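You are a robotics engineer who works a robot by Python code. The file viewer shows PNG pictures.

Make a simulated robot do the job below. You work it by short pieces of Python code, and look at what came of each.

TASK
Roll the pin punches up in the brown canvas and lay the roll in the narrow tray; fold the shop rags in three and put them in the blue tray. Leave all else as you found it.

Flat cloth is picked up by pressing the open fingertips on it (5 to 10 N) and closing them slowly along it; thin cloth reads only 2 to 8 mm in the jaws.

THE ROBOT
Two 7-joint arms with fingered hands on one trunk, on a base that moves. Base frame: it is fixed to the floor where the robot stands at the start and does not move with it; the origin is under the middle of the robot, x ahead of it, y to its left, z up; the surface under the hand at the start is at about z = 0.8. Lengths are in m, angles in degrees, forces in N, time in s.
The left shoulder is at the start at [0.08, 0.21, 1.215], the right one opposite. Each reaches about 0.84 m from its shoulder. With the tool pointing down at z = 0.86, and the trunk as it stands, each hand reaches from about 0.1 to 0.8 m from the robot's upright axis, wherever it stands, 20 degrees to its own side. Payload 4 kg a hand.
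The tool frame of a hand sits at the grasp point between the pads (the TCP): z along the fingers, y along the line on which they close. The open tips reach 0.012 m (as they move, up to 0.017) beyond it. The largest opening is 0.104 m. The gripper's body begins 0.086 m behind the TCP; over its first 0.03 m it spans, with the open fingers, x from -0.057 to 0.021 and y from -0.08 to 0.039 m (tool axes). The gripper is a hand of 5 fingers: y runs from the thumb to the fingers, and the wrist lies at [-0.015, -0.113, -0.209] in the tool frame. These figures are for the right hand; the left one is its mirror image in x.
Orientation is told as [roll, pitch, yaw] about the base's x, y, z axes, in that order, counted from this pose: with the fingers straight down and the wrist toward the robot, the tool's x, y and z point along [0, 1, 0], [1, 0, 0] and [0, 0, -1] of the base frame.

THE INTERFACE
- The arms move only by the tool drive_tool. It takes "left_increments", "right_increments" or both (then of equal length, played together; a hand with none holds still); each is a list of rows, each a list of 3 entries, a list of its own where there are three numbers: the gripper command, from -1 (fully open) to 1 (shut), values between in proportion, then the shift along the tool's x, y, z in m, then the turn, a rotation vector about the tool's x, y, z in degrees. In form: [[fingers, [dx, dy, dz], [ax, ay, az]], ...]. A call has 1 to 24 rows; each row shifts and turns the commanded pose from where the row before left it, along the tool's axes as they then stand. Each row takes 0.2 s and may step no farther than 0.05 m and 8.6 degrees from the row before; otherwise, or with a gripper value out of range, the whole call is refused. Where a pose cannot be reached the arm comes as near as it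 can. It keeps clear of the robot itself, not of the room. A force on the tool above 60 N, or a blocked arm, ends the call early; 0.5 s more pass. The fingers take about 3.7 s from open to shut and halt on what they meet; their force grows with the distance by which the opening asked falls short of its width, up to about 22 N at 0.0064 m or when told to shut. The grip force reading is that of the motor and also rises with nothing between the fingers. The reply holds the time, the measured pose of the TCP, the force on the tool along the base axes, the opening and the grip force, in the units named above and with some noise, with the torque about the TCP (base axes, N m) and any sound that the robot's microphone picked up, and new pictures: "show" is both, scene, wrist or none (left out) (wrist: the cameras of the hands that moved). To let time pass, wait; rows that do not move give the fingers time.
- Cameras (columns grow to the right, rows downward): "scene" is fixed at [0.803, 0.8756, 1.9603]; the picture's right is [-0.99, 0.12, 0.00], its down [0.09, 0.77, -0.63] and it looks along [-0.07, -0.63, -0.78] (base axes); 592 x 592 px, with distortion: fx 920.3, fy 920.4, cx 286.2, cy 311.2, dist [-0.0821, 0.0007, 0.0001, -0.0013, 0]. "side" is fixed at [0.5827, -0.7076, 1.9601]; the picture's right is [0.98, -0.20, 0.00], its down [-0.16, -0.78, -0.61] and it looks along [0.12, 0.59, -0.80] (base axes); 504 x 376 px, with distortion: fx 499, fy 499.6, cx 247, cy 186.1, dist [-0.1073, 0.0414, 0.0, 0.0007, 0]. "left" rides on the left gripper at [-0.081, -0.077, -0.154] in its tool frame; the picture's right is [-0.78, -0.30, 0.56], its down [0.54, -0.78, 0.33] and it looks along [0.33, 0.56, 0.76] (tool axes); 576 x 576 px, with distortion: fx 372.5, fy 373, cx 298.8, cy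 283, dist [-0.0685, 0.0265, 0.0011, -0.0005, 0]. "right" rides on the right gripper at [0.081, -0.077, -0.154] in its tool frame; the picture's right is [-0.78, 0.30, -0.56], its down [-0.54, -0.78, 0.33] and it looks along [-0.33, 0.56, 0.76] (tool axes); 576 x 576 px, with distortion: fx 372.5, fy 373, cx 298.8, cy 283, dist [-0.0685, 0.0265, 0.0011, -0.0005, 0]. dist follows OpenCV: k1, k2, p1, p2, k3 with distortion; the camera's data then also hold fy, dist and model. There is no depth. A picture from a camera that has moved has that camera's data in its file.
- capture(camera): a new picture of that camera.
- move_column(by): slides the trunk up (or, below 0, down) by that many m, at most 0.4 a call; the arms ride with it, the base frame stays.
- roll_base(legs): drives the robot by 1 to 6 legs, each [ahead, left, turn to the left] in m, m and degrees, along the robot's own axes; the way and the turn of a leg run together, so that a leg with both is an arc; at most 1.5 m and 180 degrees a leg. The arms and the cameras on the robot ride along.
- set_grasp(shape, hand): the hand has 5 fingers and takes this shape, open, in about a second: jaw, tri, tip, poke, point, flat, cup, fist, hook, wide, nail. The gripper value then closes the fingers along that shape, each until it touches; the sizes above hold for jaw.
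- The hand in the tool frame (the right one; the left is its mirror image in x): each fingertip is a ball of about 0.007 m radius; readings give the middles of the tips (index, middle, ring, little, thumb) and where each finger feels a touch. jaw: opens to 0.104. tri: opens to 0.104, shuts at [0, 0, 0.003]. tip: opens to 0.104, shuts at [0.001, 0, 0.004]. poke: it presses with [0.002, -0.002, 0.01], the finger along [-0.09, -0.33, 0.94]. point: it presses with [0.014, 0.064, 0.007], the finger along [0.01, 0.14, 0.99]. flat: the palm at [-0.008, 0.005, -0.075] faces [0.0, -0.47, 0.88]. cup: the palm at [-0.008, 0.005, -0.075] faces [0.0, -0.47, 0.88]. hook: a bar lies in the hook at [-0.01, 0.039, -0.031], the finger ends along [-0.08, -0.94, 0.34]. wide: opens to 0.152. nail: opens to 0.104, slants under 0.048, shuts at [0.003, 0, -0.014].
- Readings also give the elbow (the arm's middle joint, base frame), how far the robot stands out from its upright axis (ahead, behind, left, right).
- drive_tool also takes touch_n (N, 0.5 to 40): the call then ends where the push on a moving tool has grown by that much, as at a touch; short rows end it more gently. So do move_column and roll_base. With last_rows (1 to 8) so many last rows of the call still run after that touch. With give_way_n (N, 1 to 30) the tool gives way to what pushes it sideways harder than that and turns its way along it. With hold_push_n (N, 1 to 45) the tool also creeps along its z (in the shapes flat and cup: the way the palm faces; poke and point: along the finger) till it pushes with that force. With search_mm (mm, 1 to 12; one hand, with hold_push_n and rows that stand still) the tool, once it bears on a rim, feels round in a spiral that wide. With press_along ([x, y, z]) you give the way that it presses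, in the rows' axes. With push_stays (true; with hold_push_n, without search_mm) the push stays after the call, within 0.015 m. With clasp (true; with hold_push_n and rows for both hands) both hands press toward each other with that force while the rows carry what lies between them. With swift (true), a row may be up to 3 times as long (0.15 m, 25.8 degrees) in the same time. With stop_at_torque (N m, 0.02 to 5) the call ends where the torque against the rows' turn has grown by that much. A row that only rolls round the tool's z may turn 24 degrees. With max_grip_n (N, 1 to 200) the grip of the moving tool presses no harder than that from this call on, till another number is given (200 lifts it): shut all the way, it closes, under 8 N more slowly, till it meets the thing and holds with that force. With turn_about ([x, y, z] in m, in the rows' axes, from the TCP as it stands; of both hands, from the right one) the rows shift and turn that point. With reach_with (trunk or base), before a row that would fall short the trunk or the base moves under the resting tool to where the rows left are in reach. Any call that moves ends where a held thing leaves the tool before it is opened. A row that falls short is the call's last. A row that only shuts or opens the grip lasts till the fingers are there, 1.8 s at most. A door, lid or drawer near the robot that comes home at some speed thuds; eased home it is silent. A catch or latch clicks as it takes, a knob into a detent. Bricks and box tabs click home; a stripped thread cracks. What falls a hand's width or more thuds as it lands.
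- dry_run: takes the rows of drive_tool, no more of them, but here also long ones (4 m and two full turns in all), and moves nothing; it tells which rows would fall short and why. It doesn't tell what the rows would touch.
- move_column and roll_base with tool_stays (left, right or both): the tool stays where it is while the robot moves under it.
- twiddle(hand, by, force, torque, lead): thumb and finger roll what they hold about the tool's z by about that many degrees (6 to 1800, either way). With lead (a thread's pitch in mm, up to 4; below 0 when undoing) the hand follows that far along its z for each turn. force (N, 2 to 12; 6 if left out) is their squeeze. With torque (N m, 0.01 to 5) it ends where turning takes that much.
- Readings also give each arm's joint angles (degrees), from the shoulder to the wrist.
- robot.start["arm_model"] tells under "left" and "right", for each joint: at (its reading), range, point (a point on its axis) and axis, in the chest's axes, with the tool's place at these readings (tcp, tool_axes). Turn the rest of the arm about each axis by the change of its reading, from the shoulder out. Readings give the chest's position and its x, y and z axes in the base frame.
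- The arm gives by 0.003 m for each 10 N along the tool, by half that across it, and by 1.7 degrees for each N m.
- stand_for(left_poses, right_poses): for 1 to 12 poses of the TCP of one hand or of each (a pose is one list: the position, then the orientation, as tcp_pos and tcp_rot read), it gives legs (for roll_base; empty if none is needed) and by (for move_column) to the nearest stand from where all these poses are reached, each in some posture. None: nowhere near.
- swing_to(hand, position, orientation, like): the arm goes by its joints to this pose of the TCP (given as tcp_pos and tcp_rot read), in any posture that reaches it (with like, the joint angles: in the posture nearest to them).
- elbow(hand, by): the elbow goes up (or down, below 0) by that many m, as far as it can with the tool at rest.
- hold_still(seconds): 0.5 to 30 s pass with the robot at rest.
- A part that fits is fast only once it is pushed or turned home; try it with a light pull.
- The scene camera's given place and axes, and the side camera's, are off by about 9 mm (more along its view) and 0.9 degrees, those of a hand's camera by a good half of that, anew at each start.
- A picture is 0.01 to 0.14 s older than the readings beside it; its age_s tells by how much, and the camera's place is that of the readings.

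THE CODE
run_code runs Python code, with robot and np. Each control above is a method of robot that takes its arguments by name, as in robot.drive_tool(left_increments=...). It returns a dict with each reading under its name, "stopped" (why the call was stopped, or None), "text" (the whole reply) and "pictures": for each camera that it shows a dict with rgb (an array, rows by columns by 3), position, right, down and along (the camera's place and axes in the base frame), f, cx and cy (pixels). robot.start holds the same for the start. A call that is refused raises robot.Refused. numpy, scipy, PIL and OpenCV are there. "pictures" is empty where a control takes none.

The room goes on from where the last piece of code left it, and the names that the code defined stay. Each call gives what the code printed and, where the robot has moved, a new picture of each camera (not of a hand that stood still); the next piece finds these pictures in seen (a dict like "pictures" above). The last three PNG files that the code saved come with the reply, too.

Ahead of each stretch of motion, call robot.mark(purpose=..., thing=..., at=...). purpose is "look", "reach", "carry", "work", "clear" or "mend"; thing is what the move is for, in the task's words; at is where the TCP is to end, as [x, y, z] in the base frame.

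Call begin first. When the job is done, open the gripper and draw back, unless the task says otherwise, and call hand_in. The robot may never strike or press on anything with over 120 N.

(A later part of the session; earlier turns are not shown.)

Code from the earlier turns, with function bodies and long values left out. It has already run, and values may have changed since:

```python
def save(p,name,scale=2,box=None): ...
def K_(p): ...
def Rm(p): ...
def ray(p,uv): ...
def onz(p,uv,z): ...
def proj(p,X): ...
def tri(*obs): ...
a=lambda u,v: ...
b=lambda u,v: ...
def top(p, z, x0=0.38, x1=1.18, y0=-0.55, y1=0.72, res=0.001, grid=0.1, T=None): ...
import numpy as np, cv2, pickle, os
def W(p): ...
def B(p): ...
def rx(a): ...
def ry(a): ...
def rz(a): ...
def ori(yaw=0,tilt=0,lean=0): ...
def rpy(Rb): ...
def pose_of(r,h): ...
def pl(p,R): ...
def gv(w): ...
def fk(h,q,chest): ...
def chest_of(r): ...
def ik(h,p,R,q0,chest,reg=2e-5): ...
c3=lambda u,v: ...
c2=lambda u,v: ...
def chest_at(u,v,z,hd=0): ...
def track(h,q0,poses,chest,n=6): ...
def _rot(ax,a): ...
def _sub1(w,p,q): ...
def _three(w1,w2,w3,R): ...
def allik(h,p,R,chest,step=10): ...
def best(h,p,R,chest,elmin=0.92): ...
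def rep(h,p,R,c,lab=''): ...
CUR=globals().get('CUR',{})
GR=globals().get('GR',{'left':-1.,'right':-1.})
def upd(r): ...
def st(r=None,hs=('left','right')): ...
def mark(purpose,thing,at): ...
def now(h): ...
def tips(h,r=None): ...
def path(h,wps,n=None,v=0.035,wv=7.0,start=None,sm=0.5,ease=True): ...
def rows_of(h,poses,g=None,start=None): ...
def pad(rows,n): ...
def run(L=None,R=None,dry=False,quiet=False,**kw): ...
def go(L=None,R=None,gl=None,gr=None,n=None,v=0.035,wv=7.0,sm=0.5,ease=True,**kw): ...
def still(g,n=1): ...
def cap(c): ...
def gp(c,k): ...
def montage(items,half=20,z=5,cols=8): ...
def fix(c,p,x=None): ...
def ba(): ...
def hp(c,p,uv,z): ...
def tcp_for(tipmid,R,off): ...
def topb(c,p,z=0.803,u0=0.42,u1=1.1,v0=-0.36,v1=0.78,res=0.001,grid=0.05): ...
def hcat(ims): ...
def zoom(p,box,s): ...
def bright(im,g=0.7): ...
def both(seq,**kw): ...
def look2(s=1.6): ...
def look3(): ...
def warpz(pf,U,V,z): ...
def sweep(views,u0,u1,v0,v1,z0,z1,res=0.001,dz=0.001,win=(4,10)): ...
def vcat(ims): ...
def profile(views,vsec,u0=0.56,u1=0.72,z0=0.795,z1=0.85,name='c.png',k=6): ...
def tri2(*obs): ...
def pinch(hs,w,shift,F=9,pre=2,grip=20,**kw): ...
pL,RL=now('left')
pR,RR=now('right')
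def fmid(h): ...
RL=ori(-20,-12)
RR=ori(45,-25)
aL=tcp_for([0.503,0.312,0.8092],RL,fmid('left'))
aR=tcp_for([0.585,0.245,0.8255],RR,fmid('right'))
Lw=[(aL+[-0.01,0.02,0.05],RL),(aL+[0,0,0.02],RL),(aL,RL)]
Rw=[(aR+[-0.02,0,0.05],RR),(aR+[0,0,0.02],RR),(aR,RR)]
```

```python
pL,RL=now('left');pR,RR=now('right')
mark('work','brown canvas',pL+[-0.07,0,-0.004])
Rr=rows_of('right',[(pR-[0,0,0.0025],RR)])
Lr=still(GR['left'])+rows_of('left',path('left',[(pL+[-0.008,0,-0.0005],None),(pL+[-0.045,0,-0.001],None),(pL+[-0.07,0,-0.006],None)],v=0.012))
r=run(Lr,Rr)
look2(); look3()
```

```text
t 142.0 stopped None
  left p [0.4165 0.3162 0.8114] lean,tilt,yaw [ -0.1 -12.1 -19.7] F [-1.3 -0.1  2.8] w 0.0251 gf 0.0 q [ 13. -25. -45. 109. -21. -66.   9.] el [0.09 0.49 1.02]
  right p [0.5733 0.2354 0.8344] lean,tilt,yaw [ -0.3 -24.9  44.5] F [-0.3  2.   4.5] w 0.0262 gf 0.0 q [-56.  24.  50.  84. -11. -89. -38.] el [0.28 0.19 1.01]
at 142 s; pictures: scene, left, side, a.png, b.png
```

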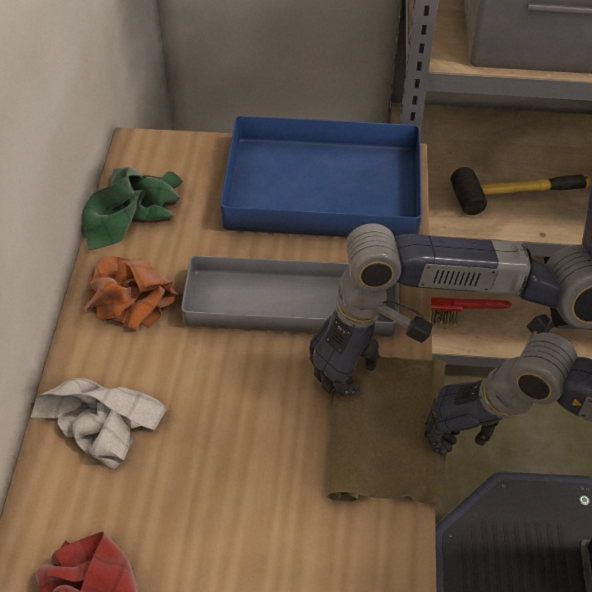

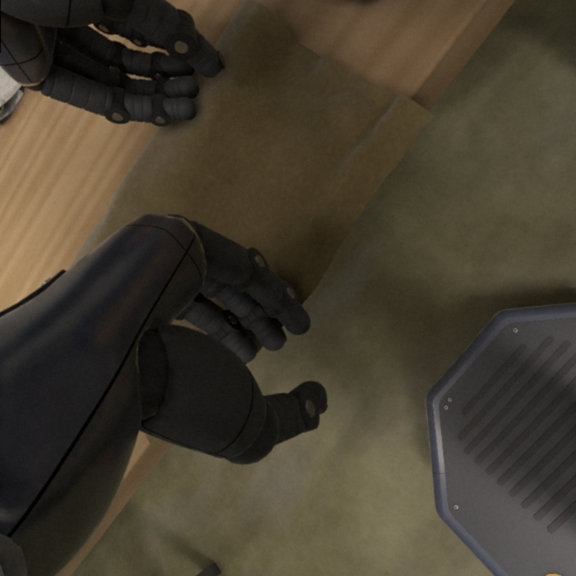

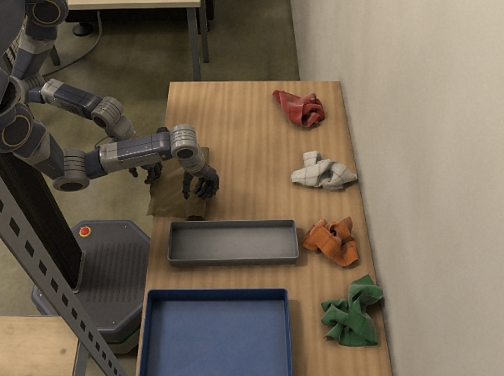

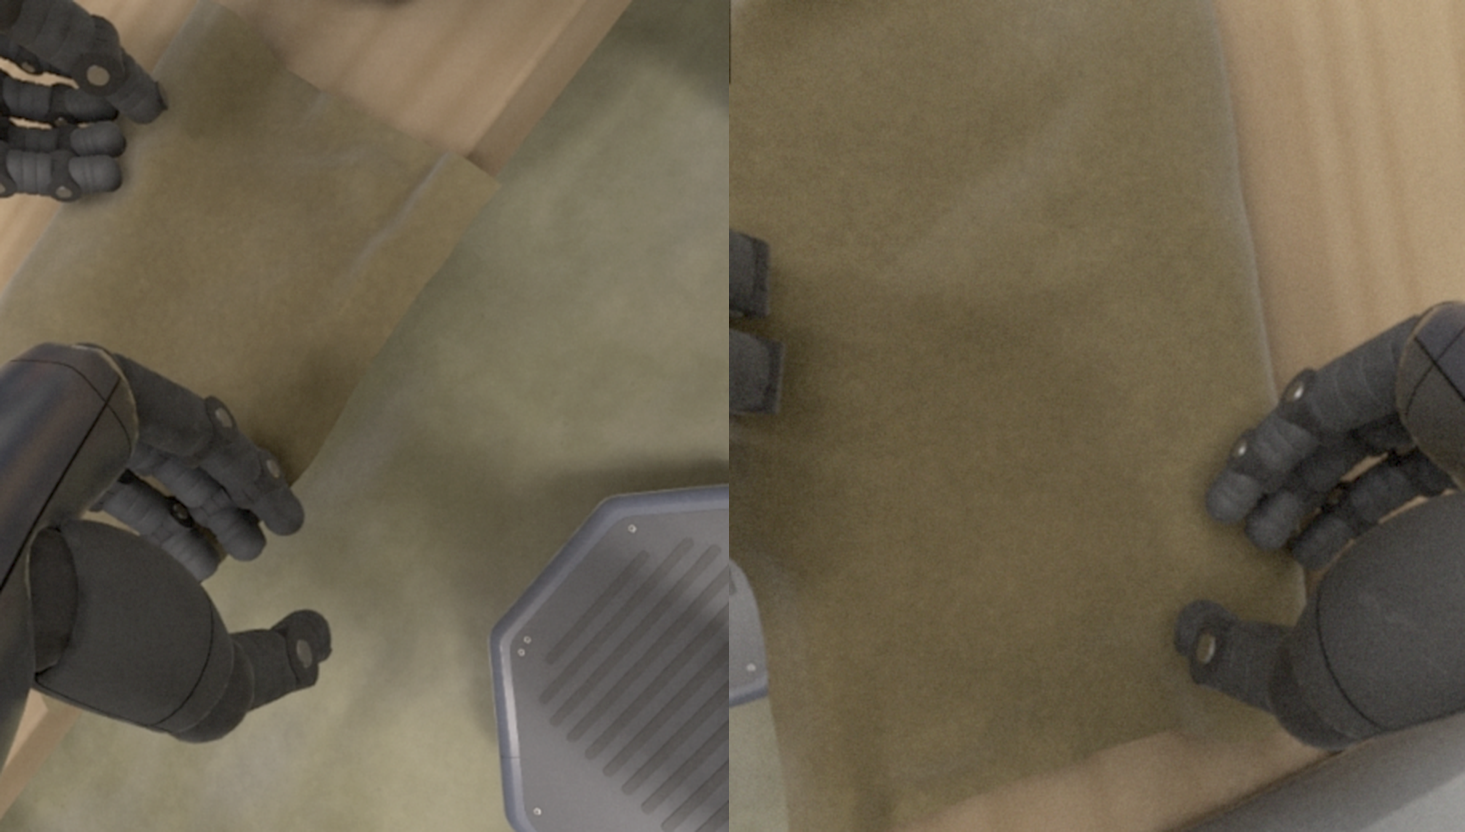

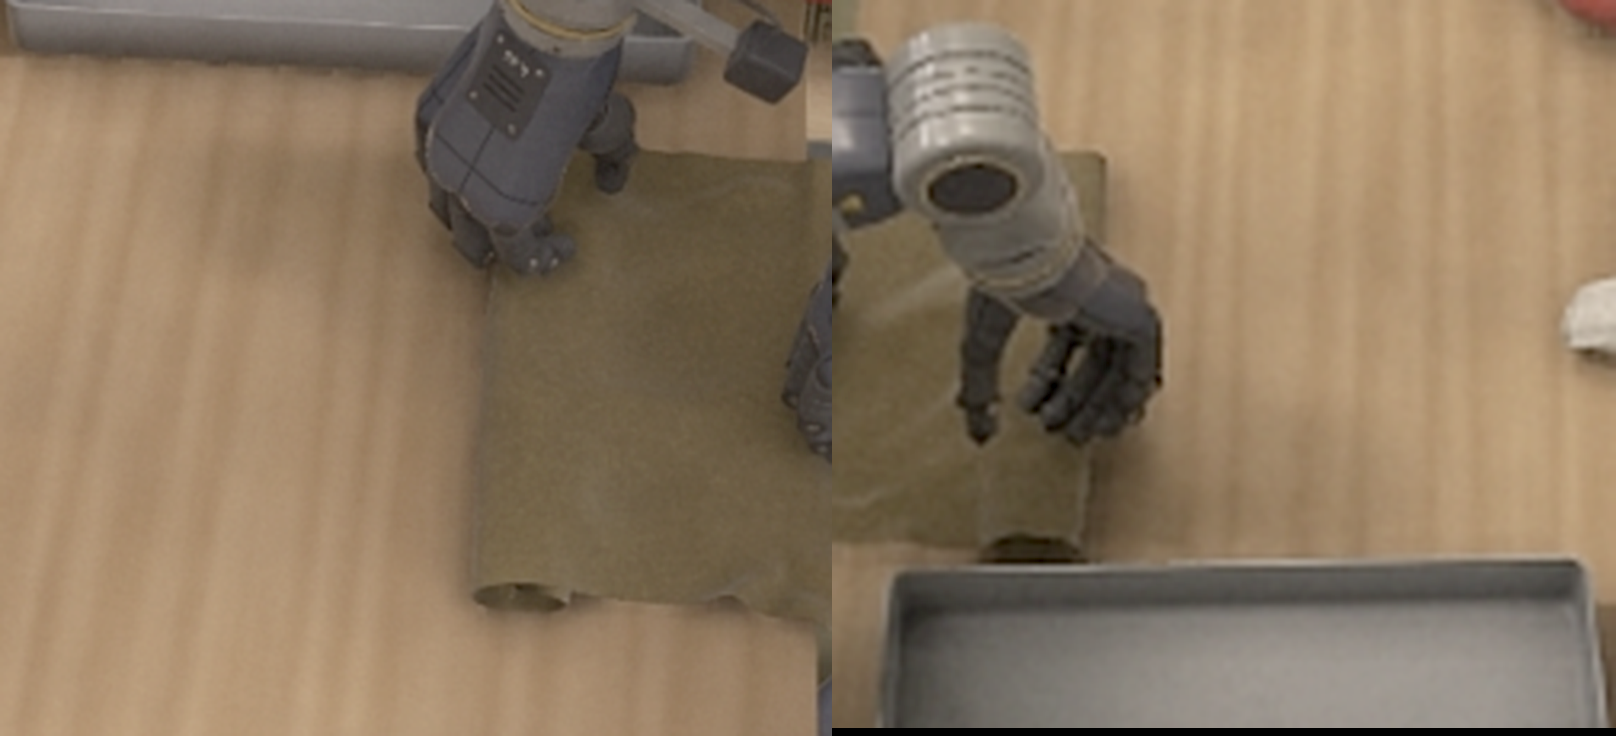

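```python
pL,RL=now('left');pR,RR=now('right')
mark('reach','brown canvas',[0.50,0.287,0.85])
r=go(L=[(pL+[-0.005,0,0.04],None),(pL+[0.02,-0.01,0.05],ori(-8,8)),([0.49,0.287,0.845],ori(-2,26))],R=[(pR+[0,0,0.04],None),([0.68,0.06,0.92],ori(30,0))],v=0.03)
r=upd(robot.set_grasp(shape='flat',hand='left')); GR['left']=-1
print(CUR['left_fingertips']); print(tips('left'))
p,R=now('left'); print('palm',p+R@np.array([0.008,0.005,-0.075]))
look3()
```

```text
t 144.9 stopped None
  left p [0.4897 0.2855 0.8453] lean,tilt,yaw [ 0.  26.  -2.4] F [-0.6  2.1  1.3] w 0.0251 gf 0.0 q [ 17. -36. -50.  97. -92. -32.  76.] el [0.05 0.47 1.05]
  right p [0.6808 0.0592 0.9192] lean,tilt,yaw [ 0.3 -0.  30.2] F [ 1.  -0.3  1.3] w 0.0267 gf 0.1 q [-24.  34.  59.  88.   4. -90. -63.] el [0.37 0.17 1.03]
[[-0.0108, 0.093, -0.0214], [0.0114, 0.1027, -0.016], [0.0317, 0.0939, -0.019], [0.0547, 0.0704, -0.031], [-0.0445, 0.0541, -0.0456]]
[[0.5635 0.2718 0.9055]
 [0.5755 0.2935 0.9049]
 [0.5672 0.3141 0.9037]
 [0.5418 0.3382 0.9042]
 [0.5166 0.24   0.9102]]
palm [0.4618 0.2948 0.9151]
at 146 s; pictures: scene, right, left, side, b.png
```

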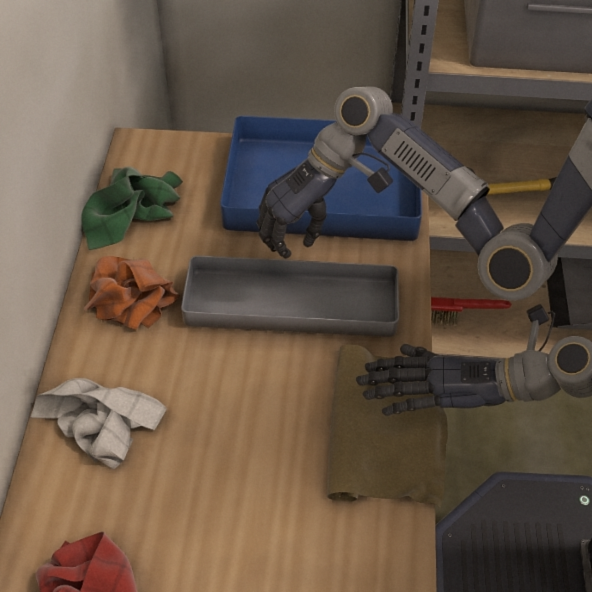

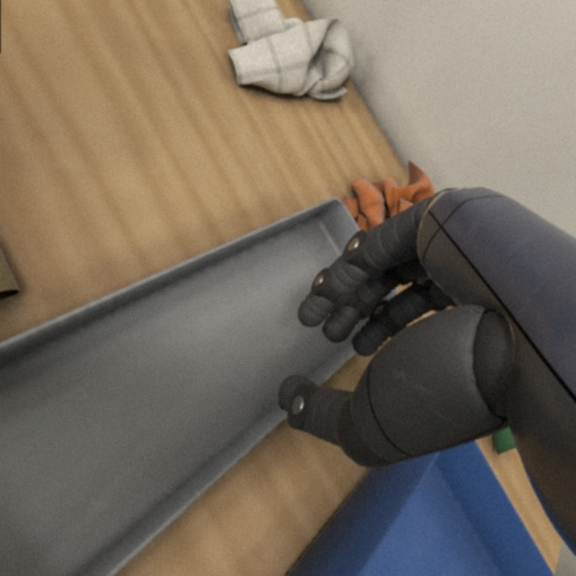

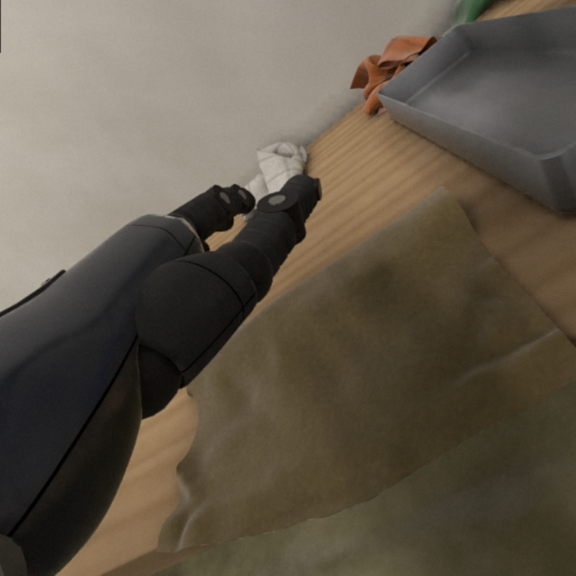

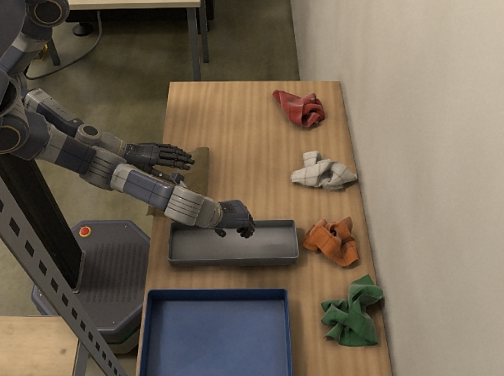

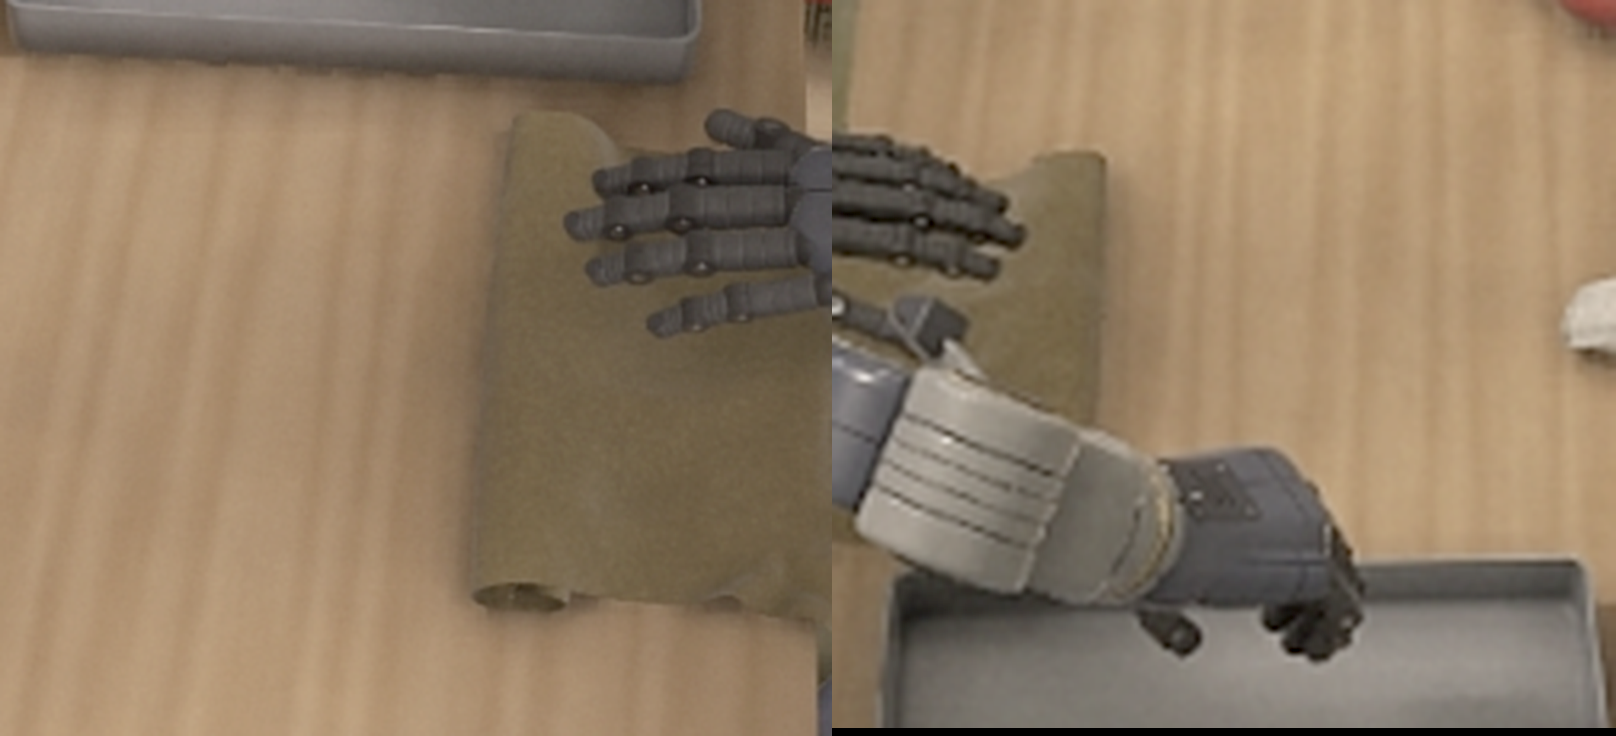

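```python
RF=ori(-2,31); dF=rz(-2)@np.array([1,0,0.])
p0=np.array([0.538,0.290,0.764])
go(L=[(p0+[0,0,0.03],RF),(p0,RF),(p0+dF*0.16,RF)],dry=True)
mark('reach','brown canvas',p0)
r=go(L=[(p0+[-0.003,0,0.035],RF),(p0,RF)],v=0.02); print(tips('left'))
mark('work','brown canvas',p0+dF*0.08)
p,R=now('left')
r=run(still(-1,3)+rows_of('left',path('left',[(p+dF*0.08,RF)],n=8)),None,hold_push_n=7); print(tips('left'))
look2(); look3()
```

```text
DRY: every row is in reach
left fingertips at the last pose, as now bent (base frame): [[0.803, 0.128, 0.83], [0.818, 0.148, 0.831], [0.813, 0.17, 0.829], [0.793, 0.198, 0.828], [0.751, 0.106, 0.831]]
t 147.6 stopped None
  left p [0.5381 0.2909 0.7642] lean,tilt,yaw [ 0.2 31.  -2. ] F [-1.2 -0.2  2.2] w 0.0 gf 0.0 q [  14.  -17.  -52.   74. -103.  -38.  105.] el [0.13 0.5  1.  ]
[[0.6071 0.2774 0.834 ]
 [0.618  0.2997 0.8359]
 [0.6108 0.3215 0.8352]
 [0.5855 0.3441 0.8341]
 [0.562  0.2503 0.8337]]
t 150.2 stopped None
  left p [0.6189 0.2876 0.7558] lean,tilt,yaw [-0.6 31.2 -1.5] F [-5.2 -0.4  7.2] w 0.0 gf 0.0 q [ 15.   4. -68.  63. -80. -45. 105.] el [0.24 0.53 0.98]
[[0.6877 0.275  0.826 ]
 [0.6985 0.2973 0.8276]
 [0.6912 0.3192 0.8267]
 [0.6659 0.3417 0.8252]
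 [0.641  0.2459 0.8269]]
at 150 s; pictures: scene, left, side, a.png, b.png
```

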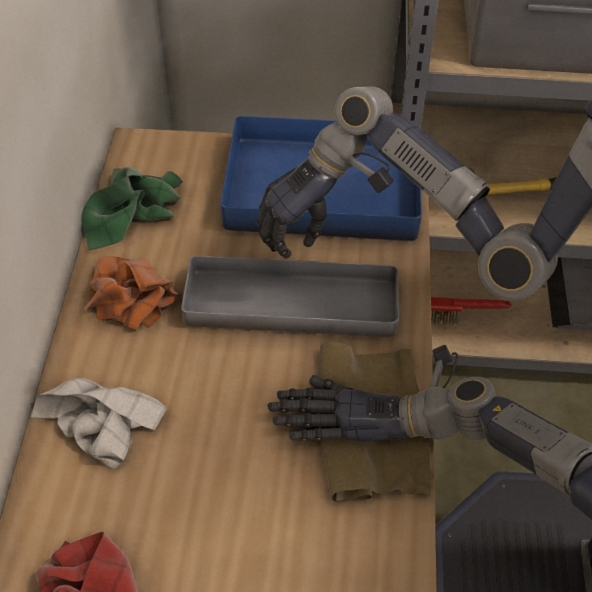

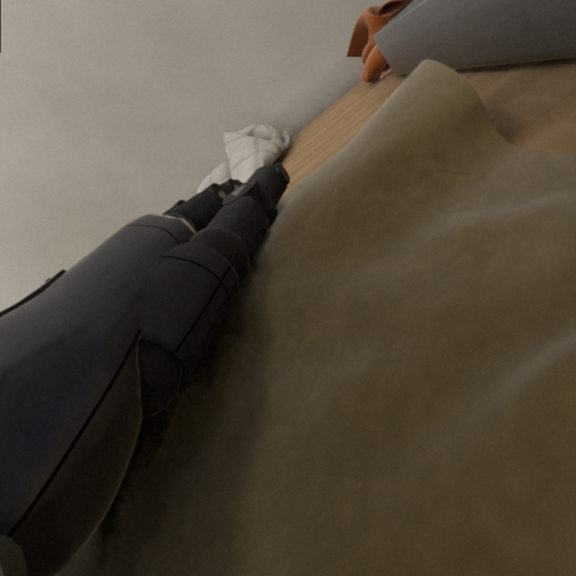

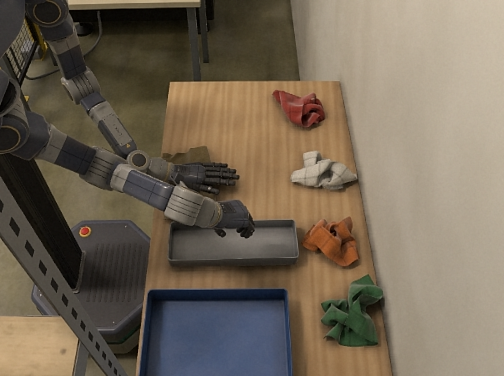

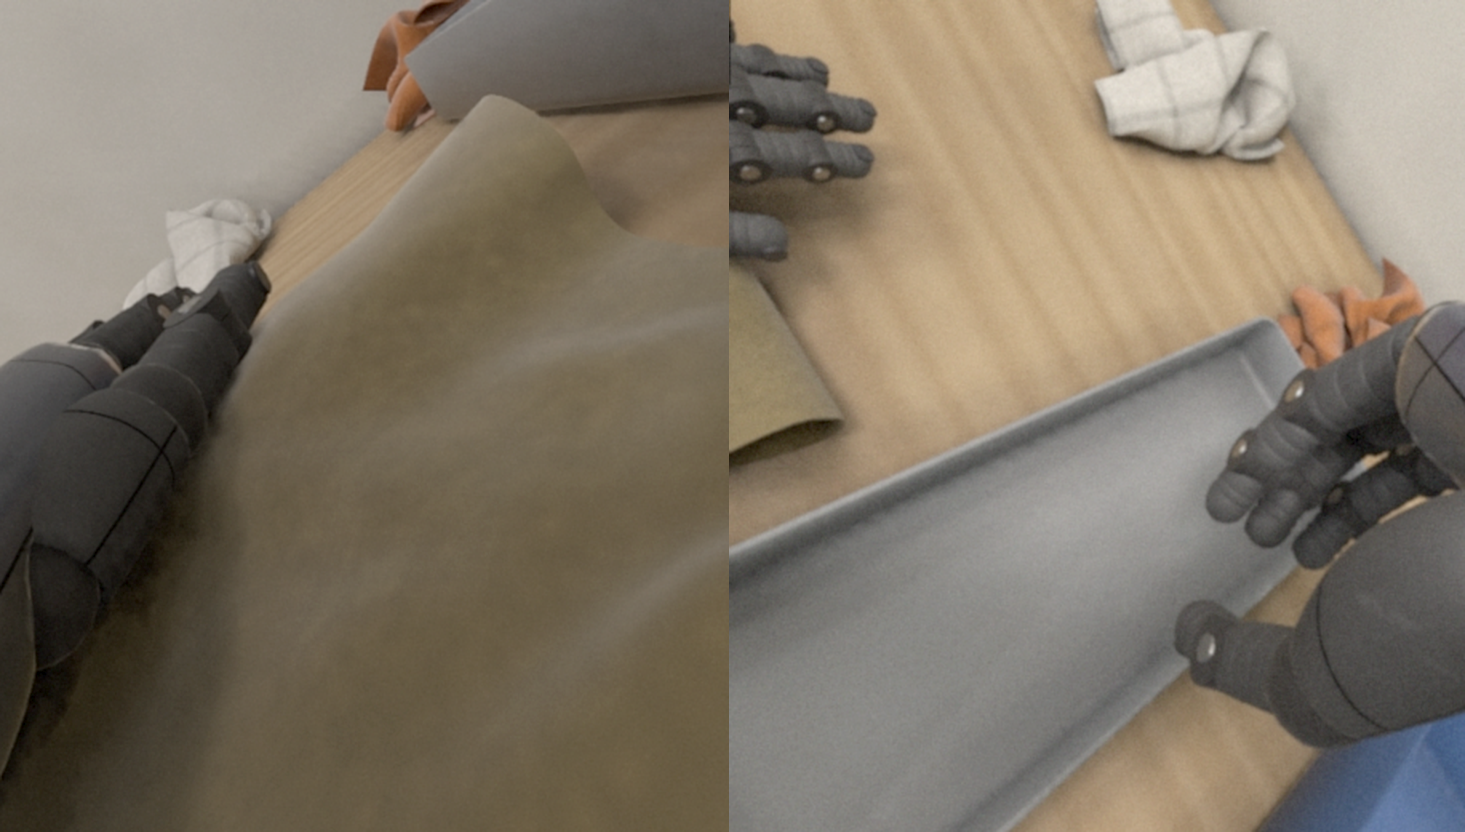

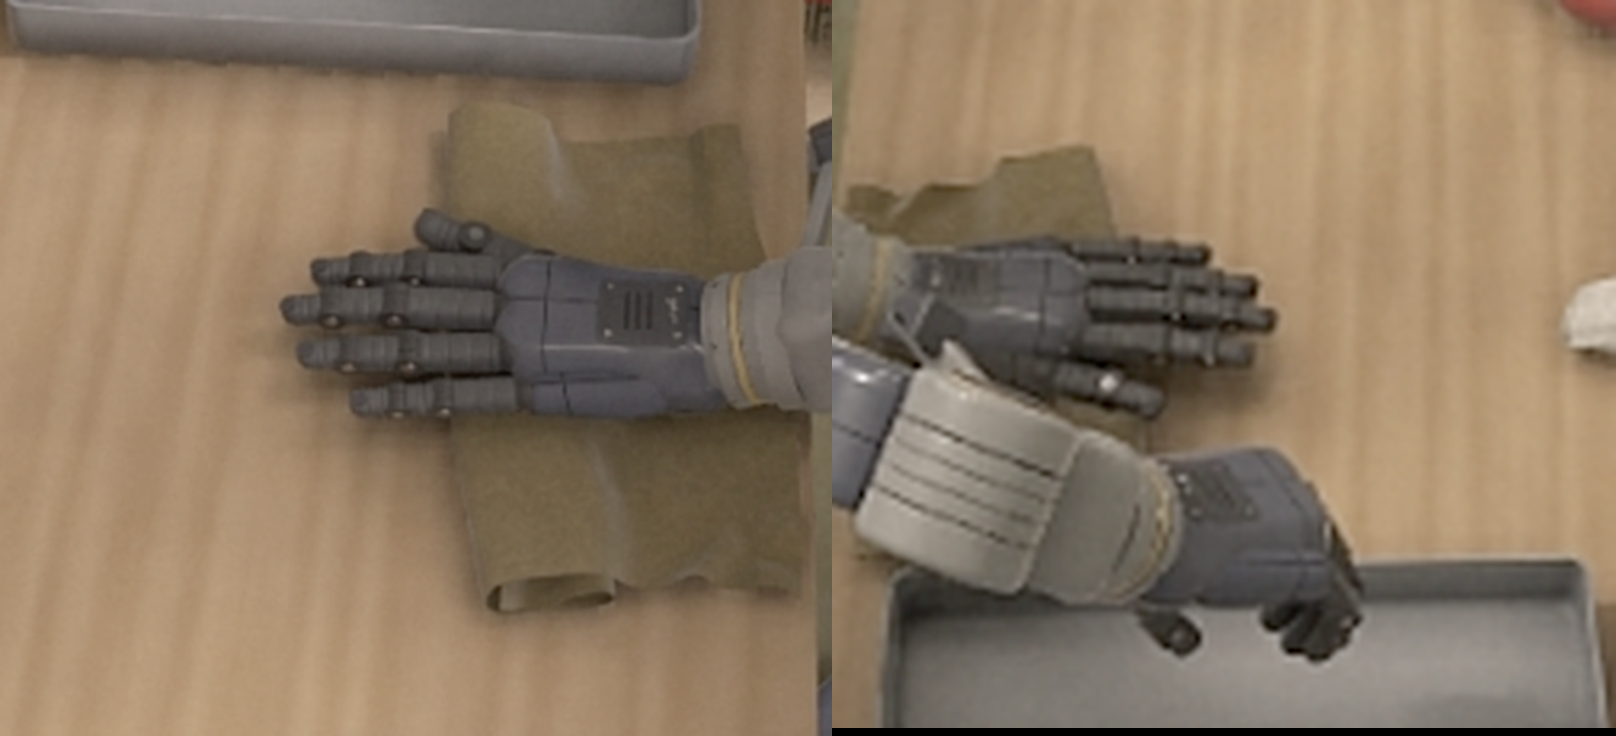

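```python
p,R=now('left')
mark('mend','brown canvas',[0.50,0.30,0.82])
r=go(L=[(p+[0,0,0.035],None),([0.49,0.30,0.82],ori(6,18))],v=0.025)
look3()
hcat([topb(c,cap(c),0.812,0.44,0.70,0.12,0.48,0.0006,0.05) for c in ('scene','side')]).save('a.png')
bright(zoom(cap('right'),(0,60,240,400),3)).save('c.png')
```

```text
t 152.4 stopped None
  left p [0.4902 0.3008 0.8182] lean,tilt,yaw [ 0.3 17.8  5.9] F [-1.6  1.2  1.9] w 0.0 gf 0.0 q [ 17. -28. -55.  94. -76. -47.  71.] el [0.08 0.48 1.03]
at 152 s; pictures: scene, left, side, b.png, a.png, c.png
```

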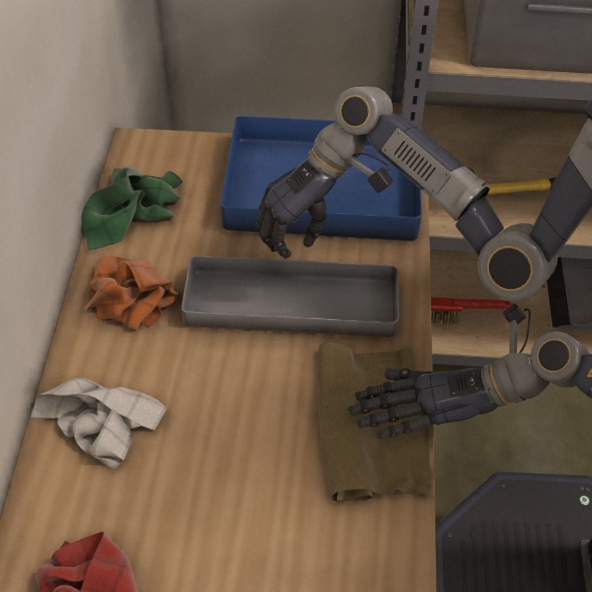

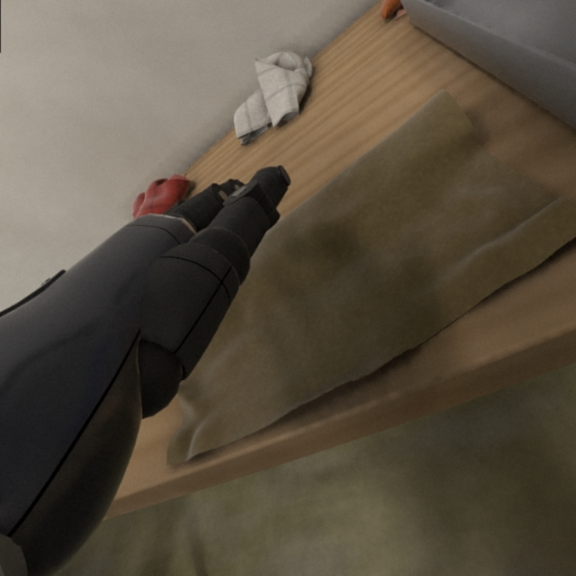

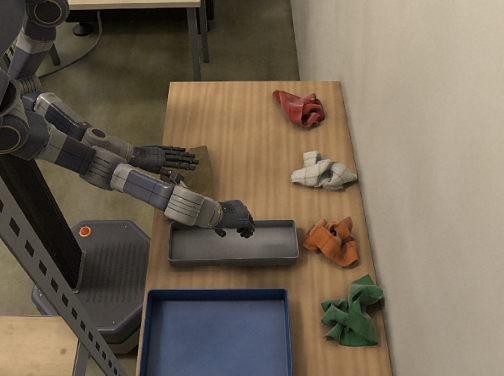

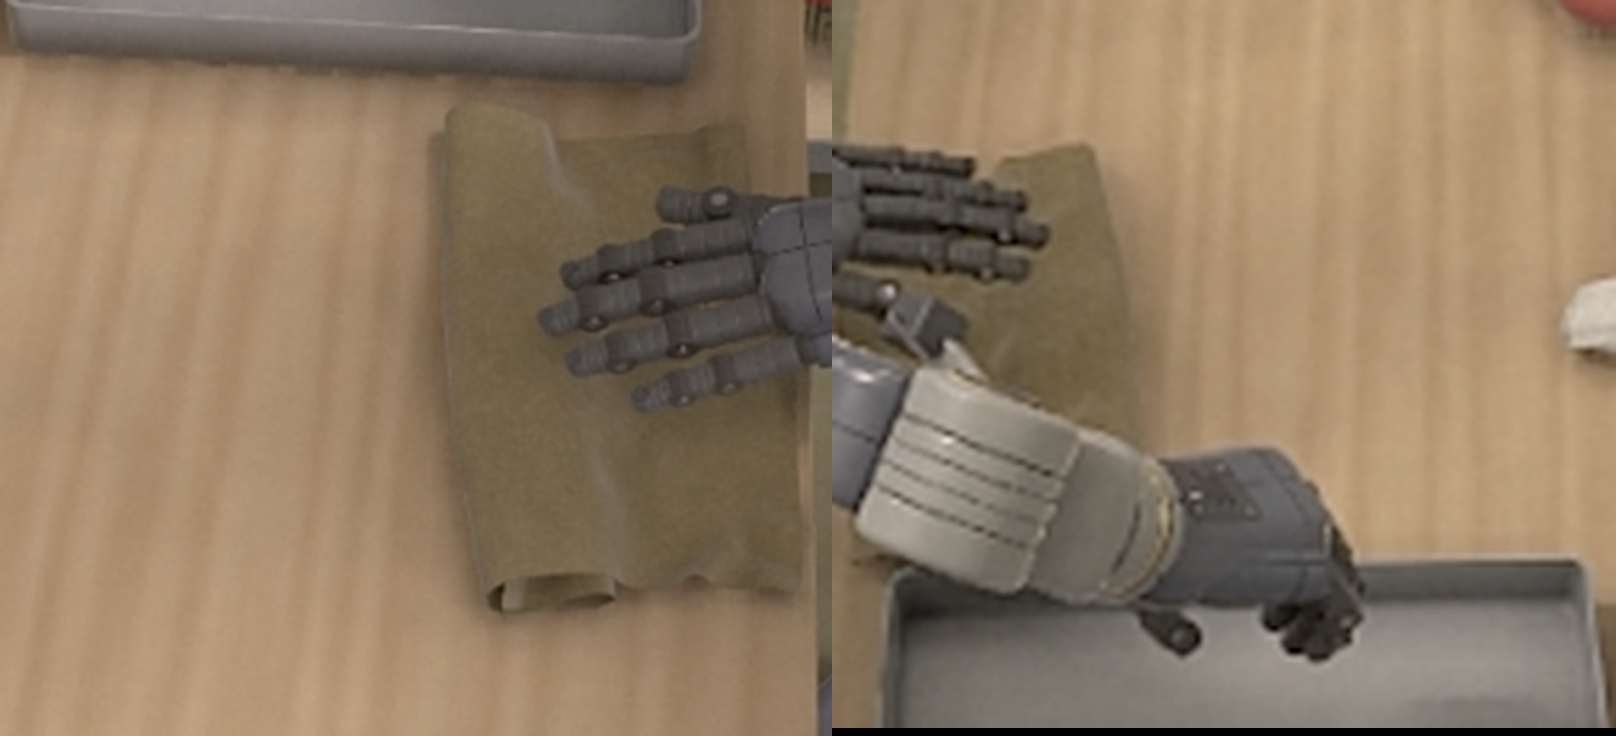

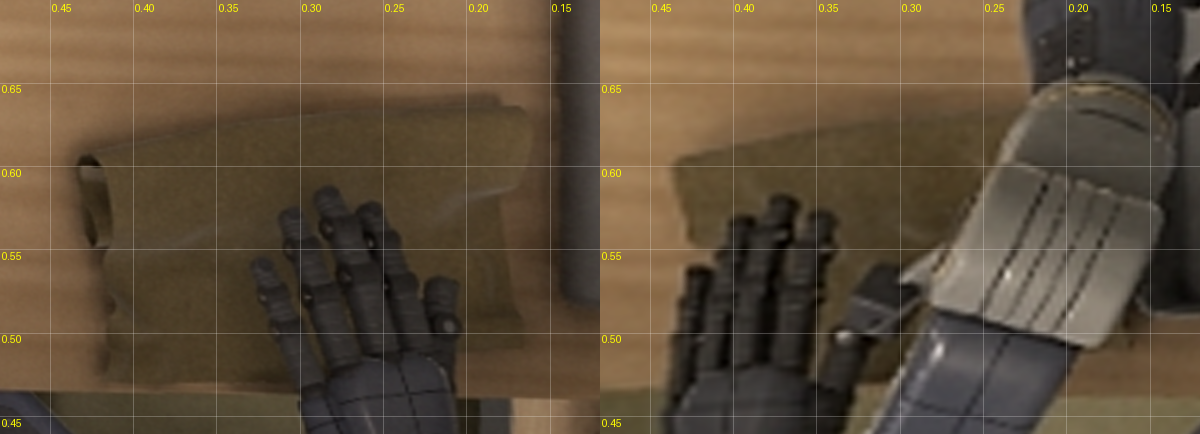

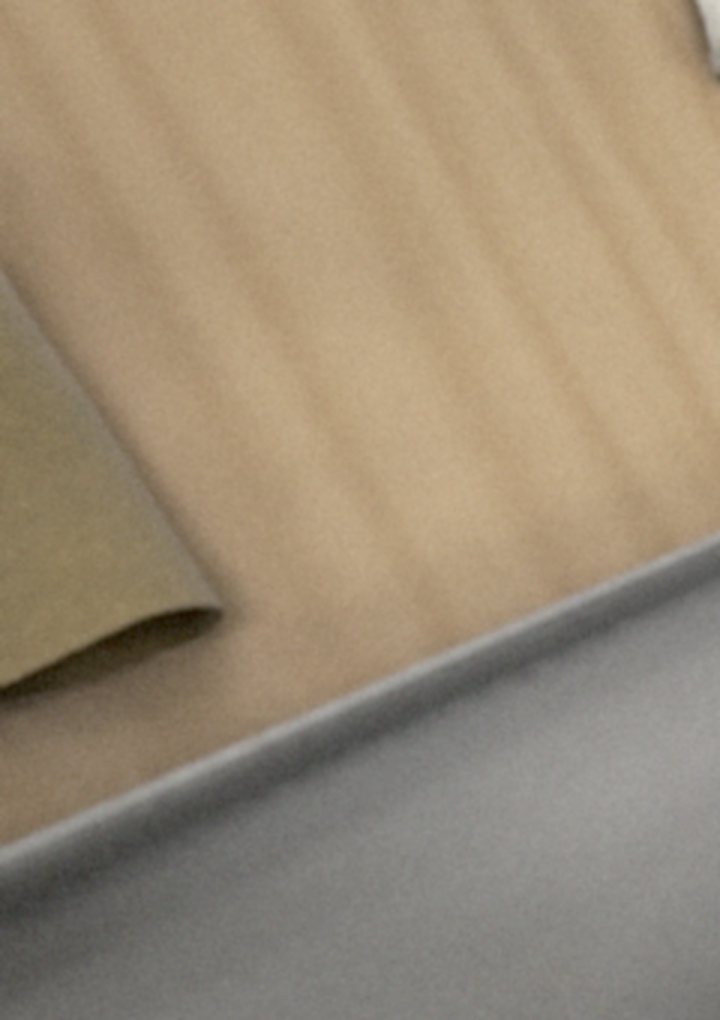

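```python
def flat_stroke(uc,vc,yaw,travel,tilt=22,F=7,ztop=0.819,yaw_end=None,via=None):
    RF=ori(yaw,tilt); d=rz(yaw)@np.array([1,0,0.]); off=np.array(CUR['left_fingertips'])[:3].mean(0)
    p0=tcp_for([uc,vc,ztop+0.0065],RF,off)
    mark('work','brown canvas',p0+d*travel)
    r=go(L=(via or [])+[(p0+[0,0,0.022],RF),(p0,RF)],v=0.022,quiet=True)
    r=run(still(-1,2),None,hold_push_n=F); print(tips('left')[:3,2])
    p,R=now('left'); RE=RF if yaw_end is None else ori(yaw_end,tilt); e=tcp_for(p+R@off+d*travel,RE,off)
    r=run(rows_of('left',path('left',[(e,RE)],v=0.009)),None,hold_push_n=F); print(tips('left')[:3,2])
flat_stroke(0.592,0.315,7,0.07)
look3()
```

```text
t 154.3 stopped None
  left p [0.5099 0.2935 0.7633] lean,tilt,yaw [ 0.2 22.3  7. ] F [-1.1 -0.2  3.8] w 0.0 gf 0.0 q [ 19. -19. -60.  78. -85. -49.  92.] el [0.12 0.49 1.  ]
[0.8229 0.8232 0.8227]
t 156.6 stopped None
  left p [0.5793 0.3015 0.7568] lean,tilt,yaw [-0.2 22.9  7.2] F [-1.7  1.5  5.7] w 0.0961 gf 0.1 q [ 31.  -2. -81.  71. -69. -53.  92.] el [0.21 0.52 0.98]
[0.8175 0.8128 0.8178]
at 158 s; pictures: scene, left, side, b.png
```

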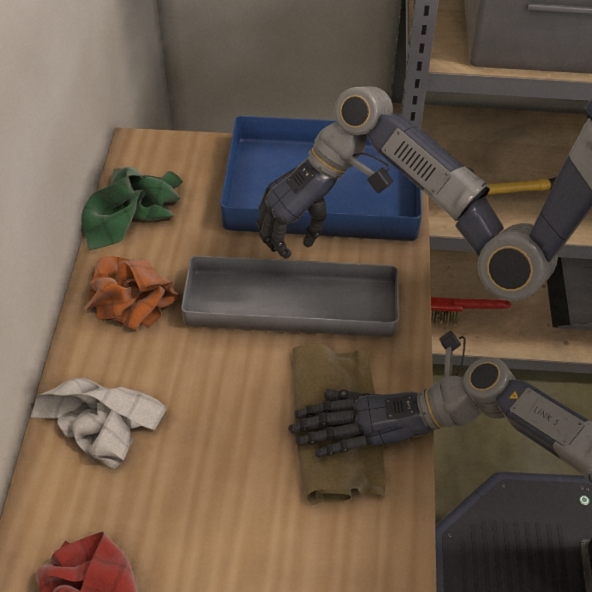

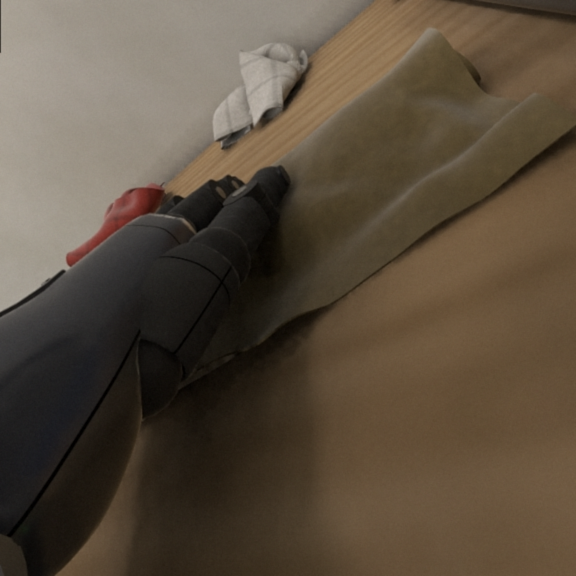

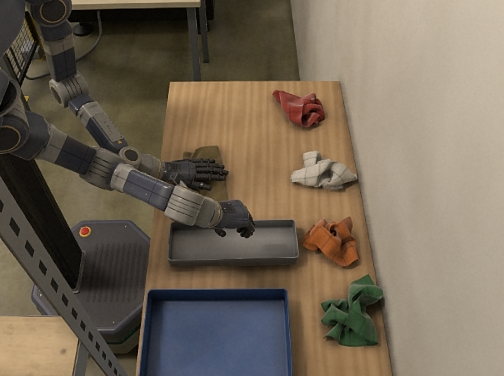

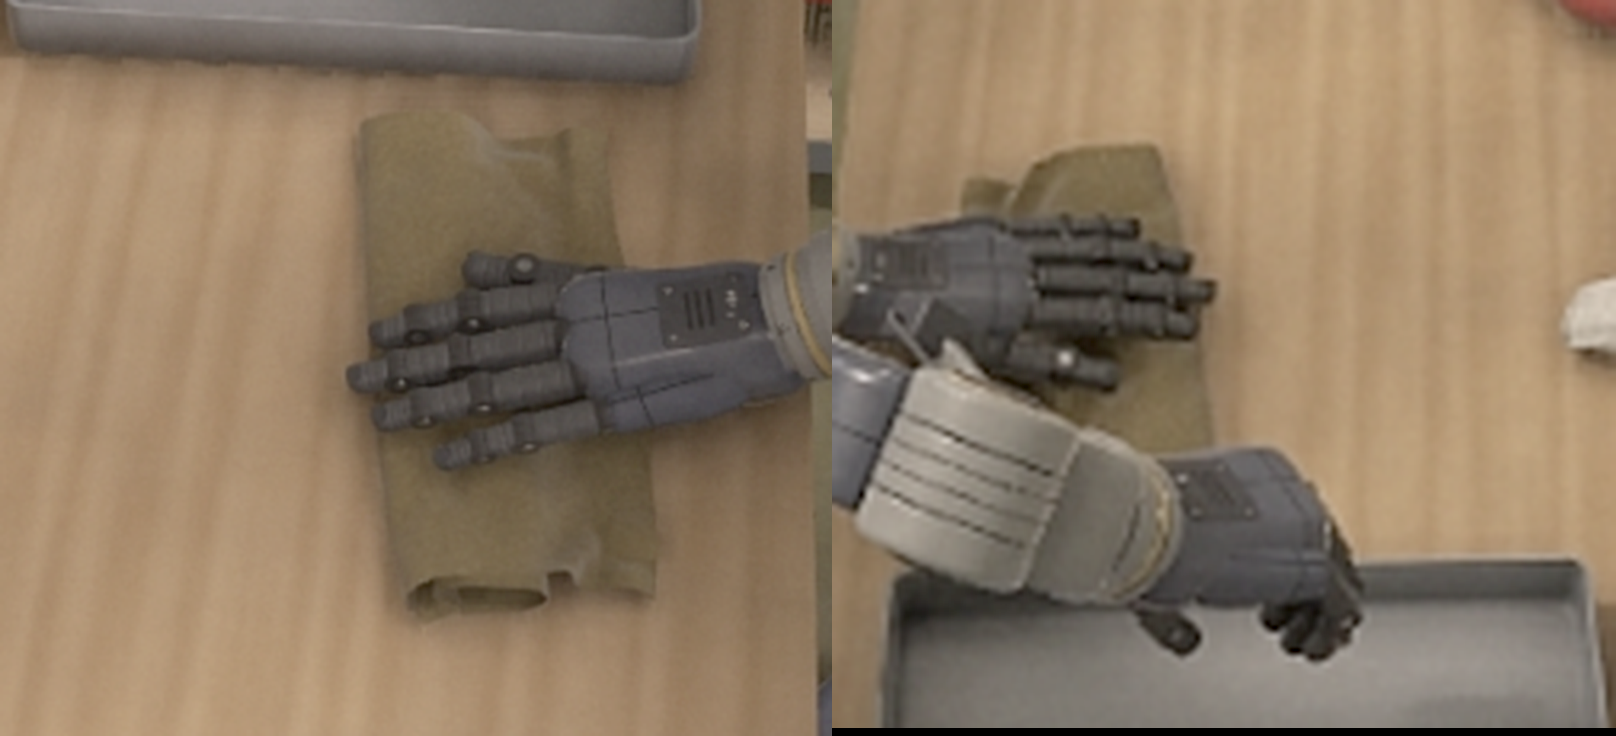

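```python
p,R=now('left')
mark('work','brown canvas',[0.50,0.295,0.80])
r=go(L=[(p+[0,0,0.035],None),([0.50,0.295,0.80],ori(6,22))],v=0.025)
hcat([topb(c,cap(c),0.812,0.48,0.72,0.12,0.48,0.0006,0.05) for c in ('scene','side')]).save('a.png')
hcat([bright(zoom(cap('scene'),(290,465,400,520),8)),bright(zoom(cap('right'),(0,60,240,400),2))]).save('c.png')
```

```text
t 159.8 stopped None
  left p [0.4997 0.2964 0.7992] lean,tilt,yaw [-0.2 21.1  6. ] F [-1.2 -0.6 -0.7] w 0.0 gf 0.0 q [ 17. -25. -55.  88. -82. -46.  82.] el [0.09 0.48 1.02]
at 160 s; pictures: scene, left, side, a.png, c.png
```

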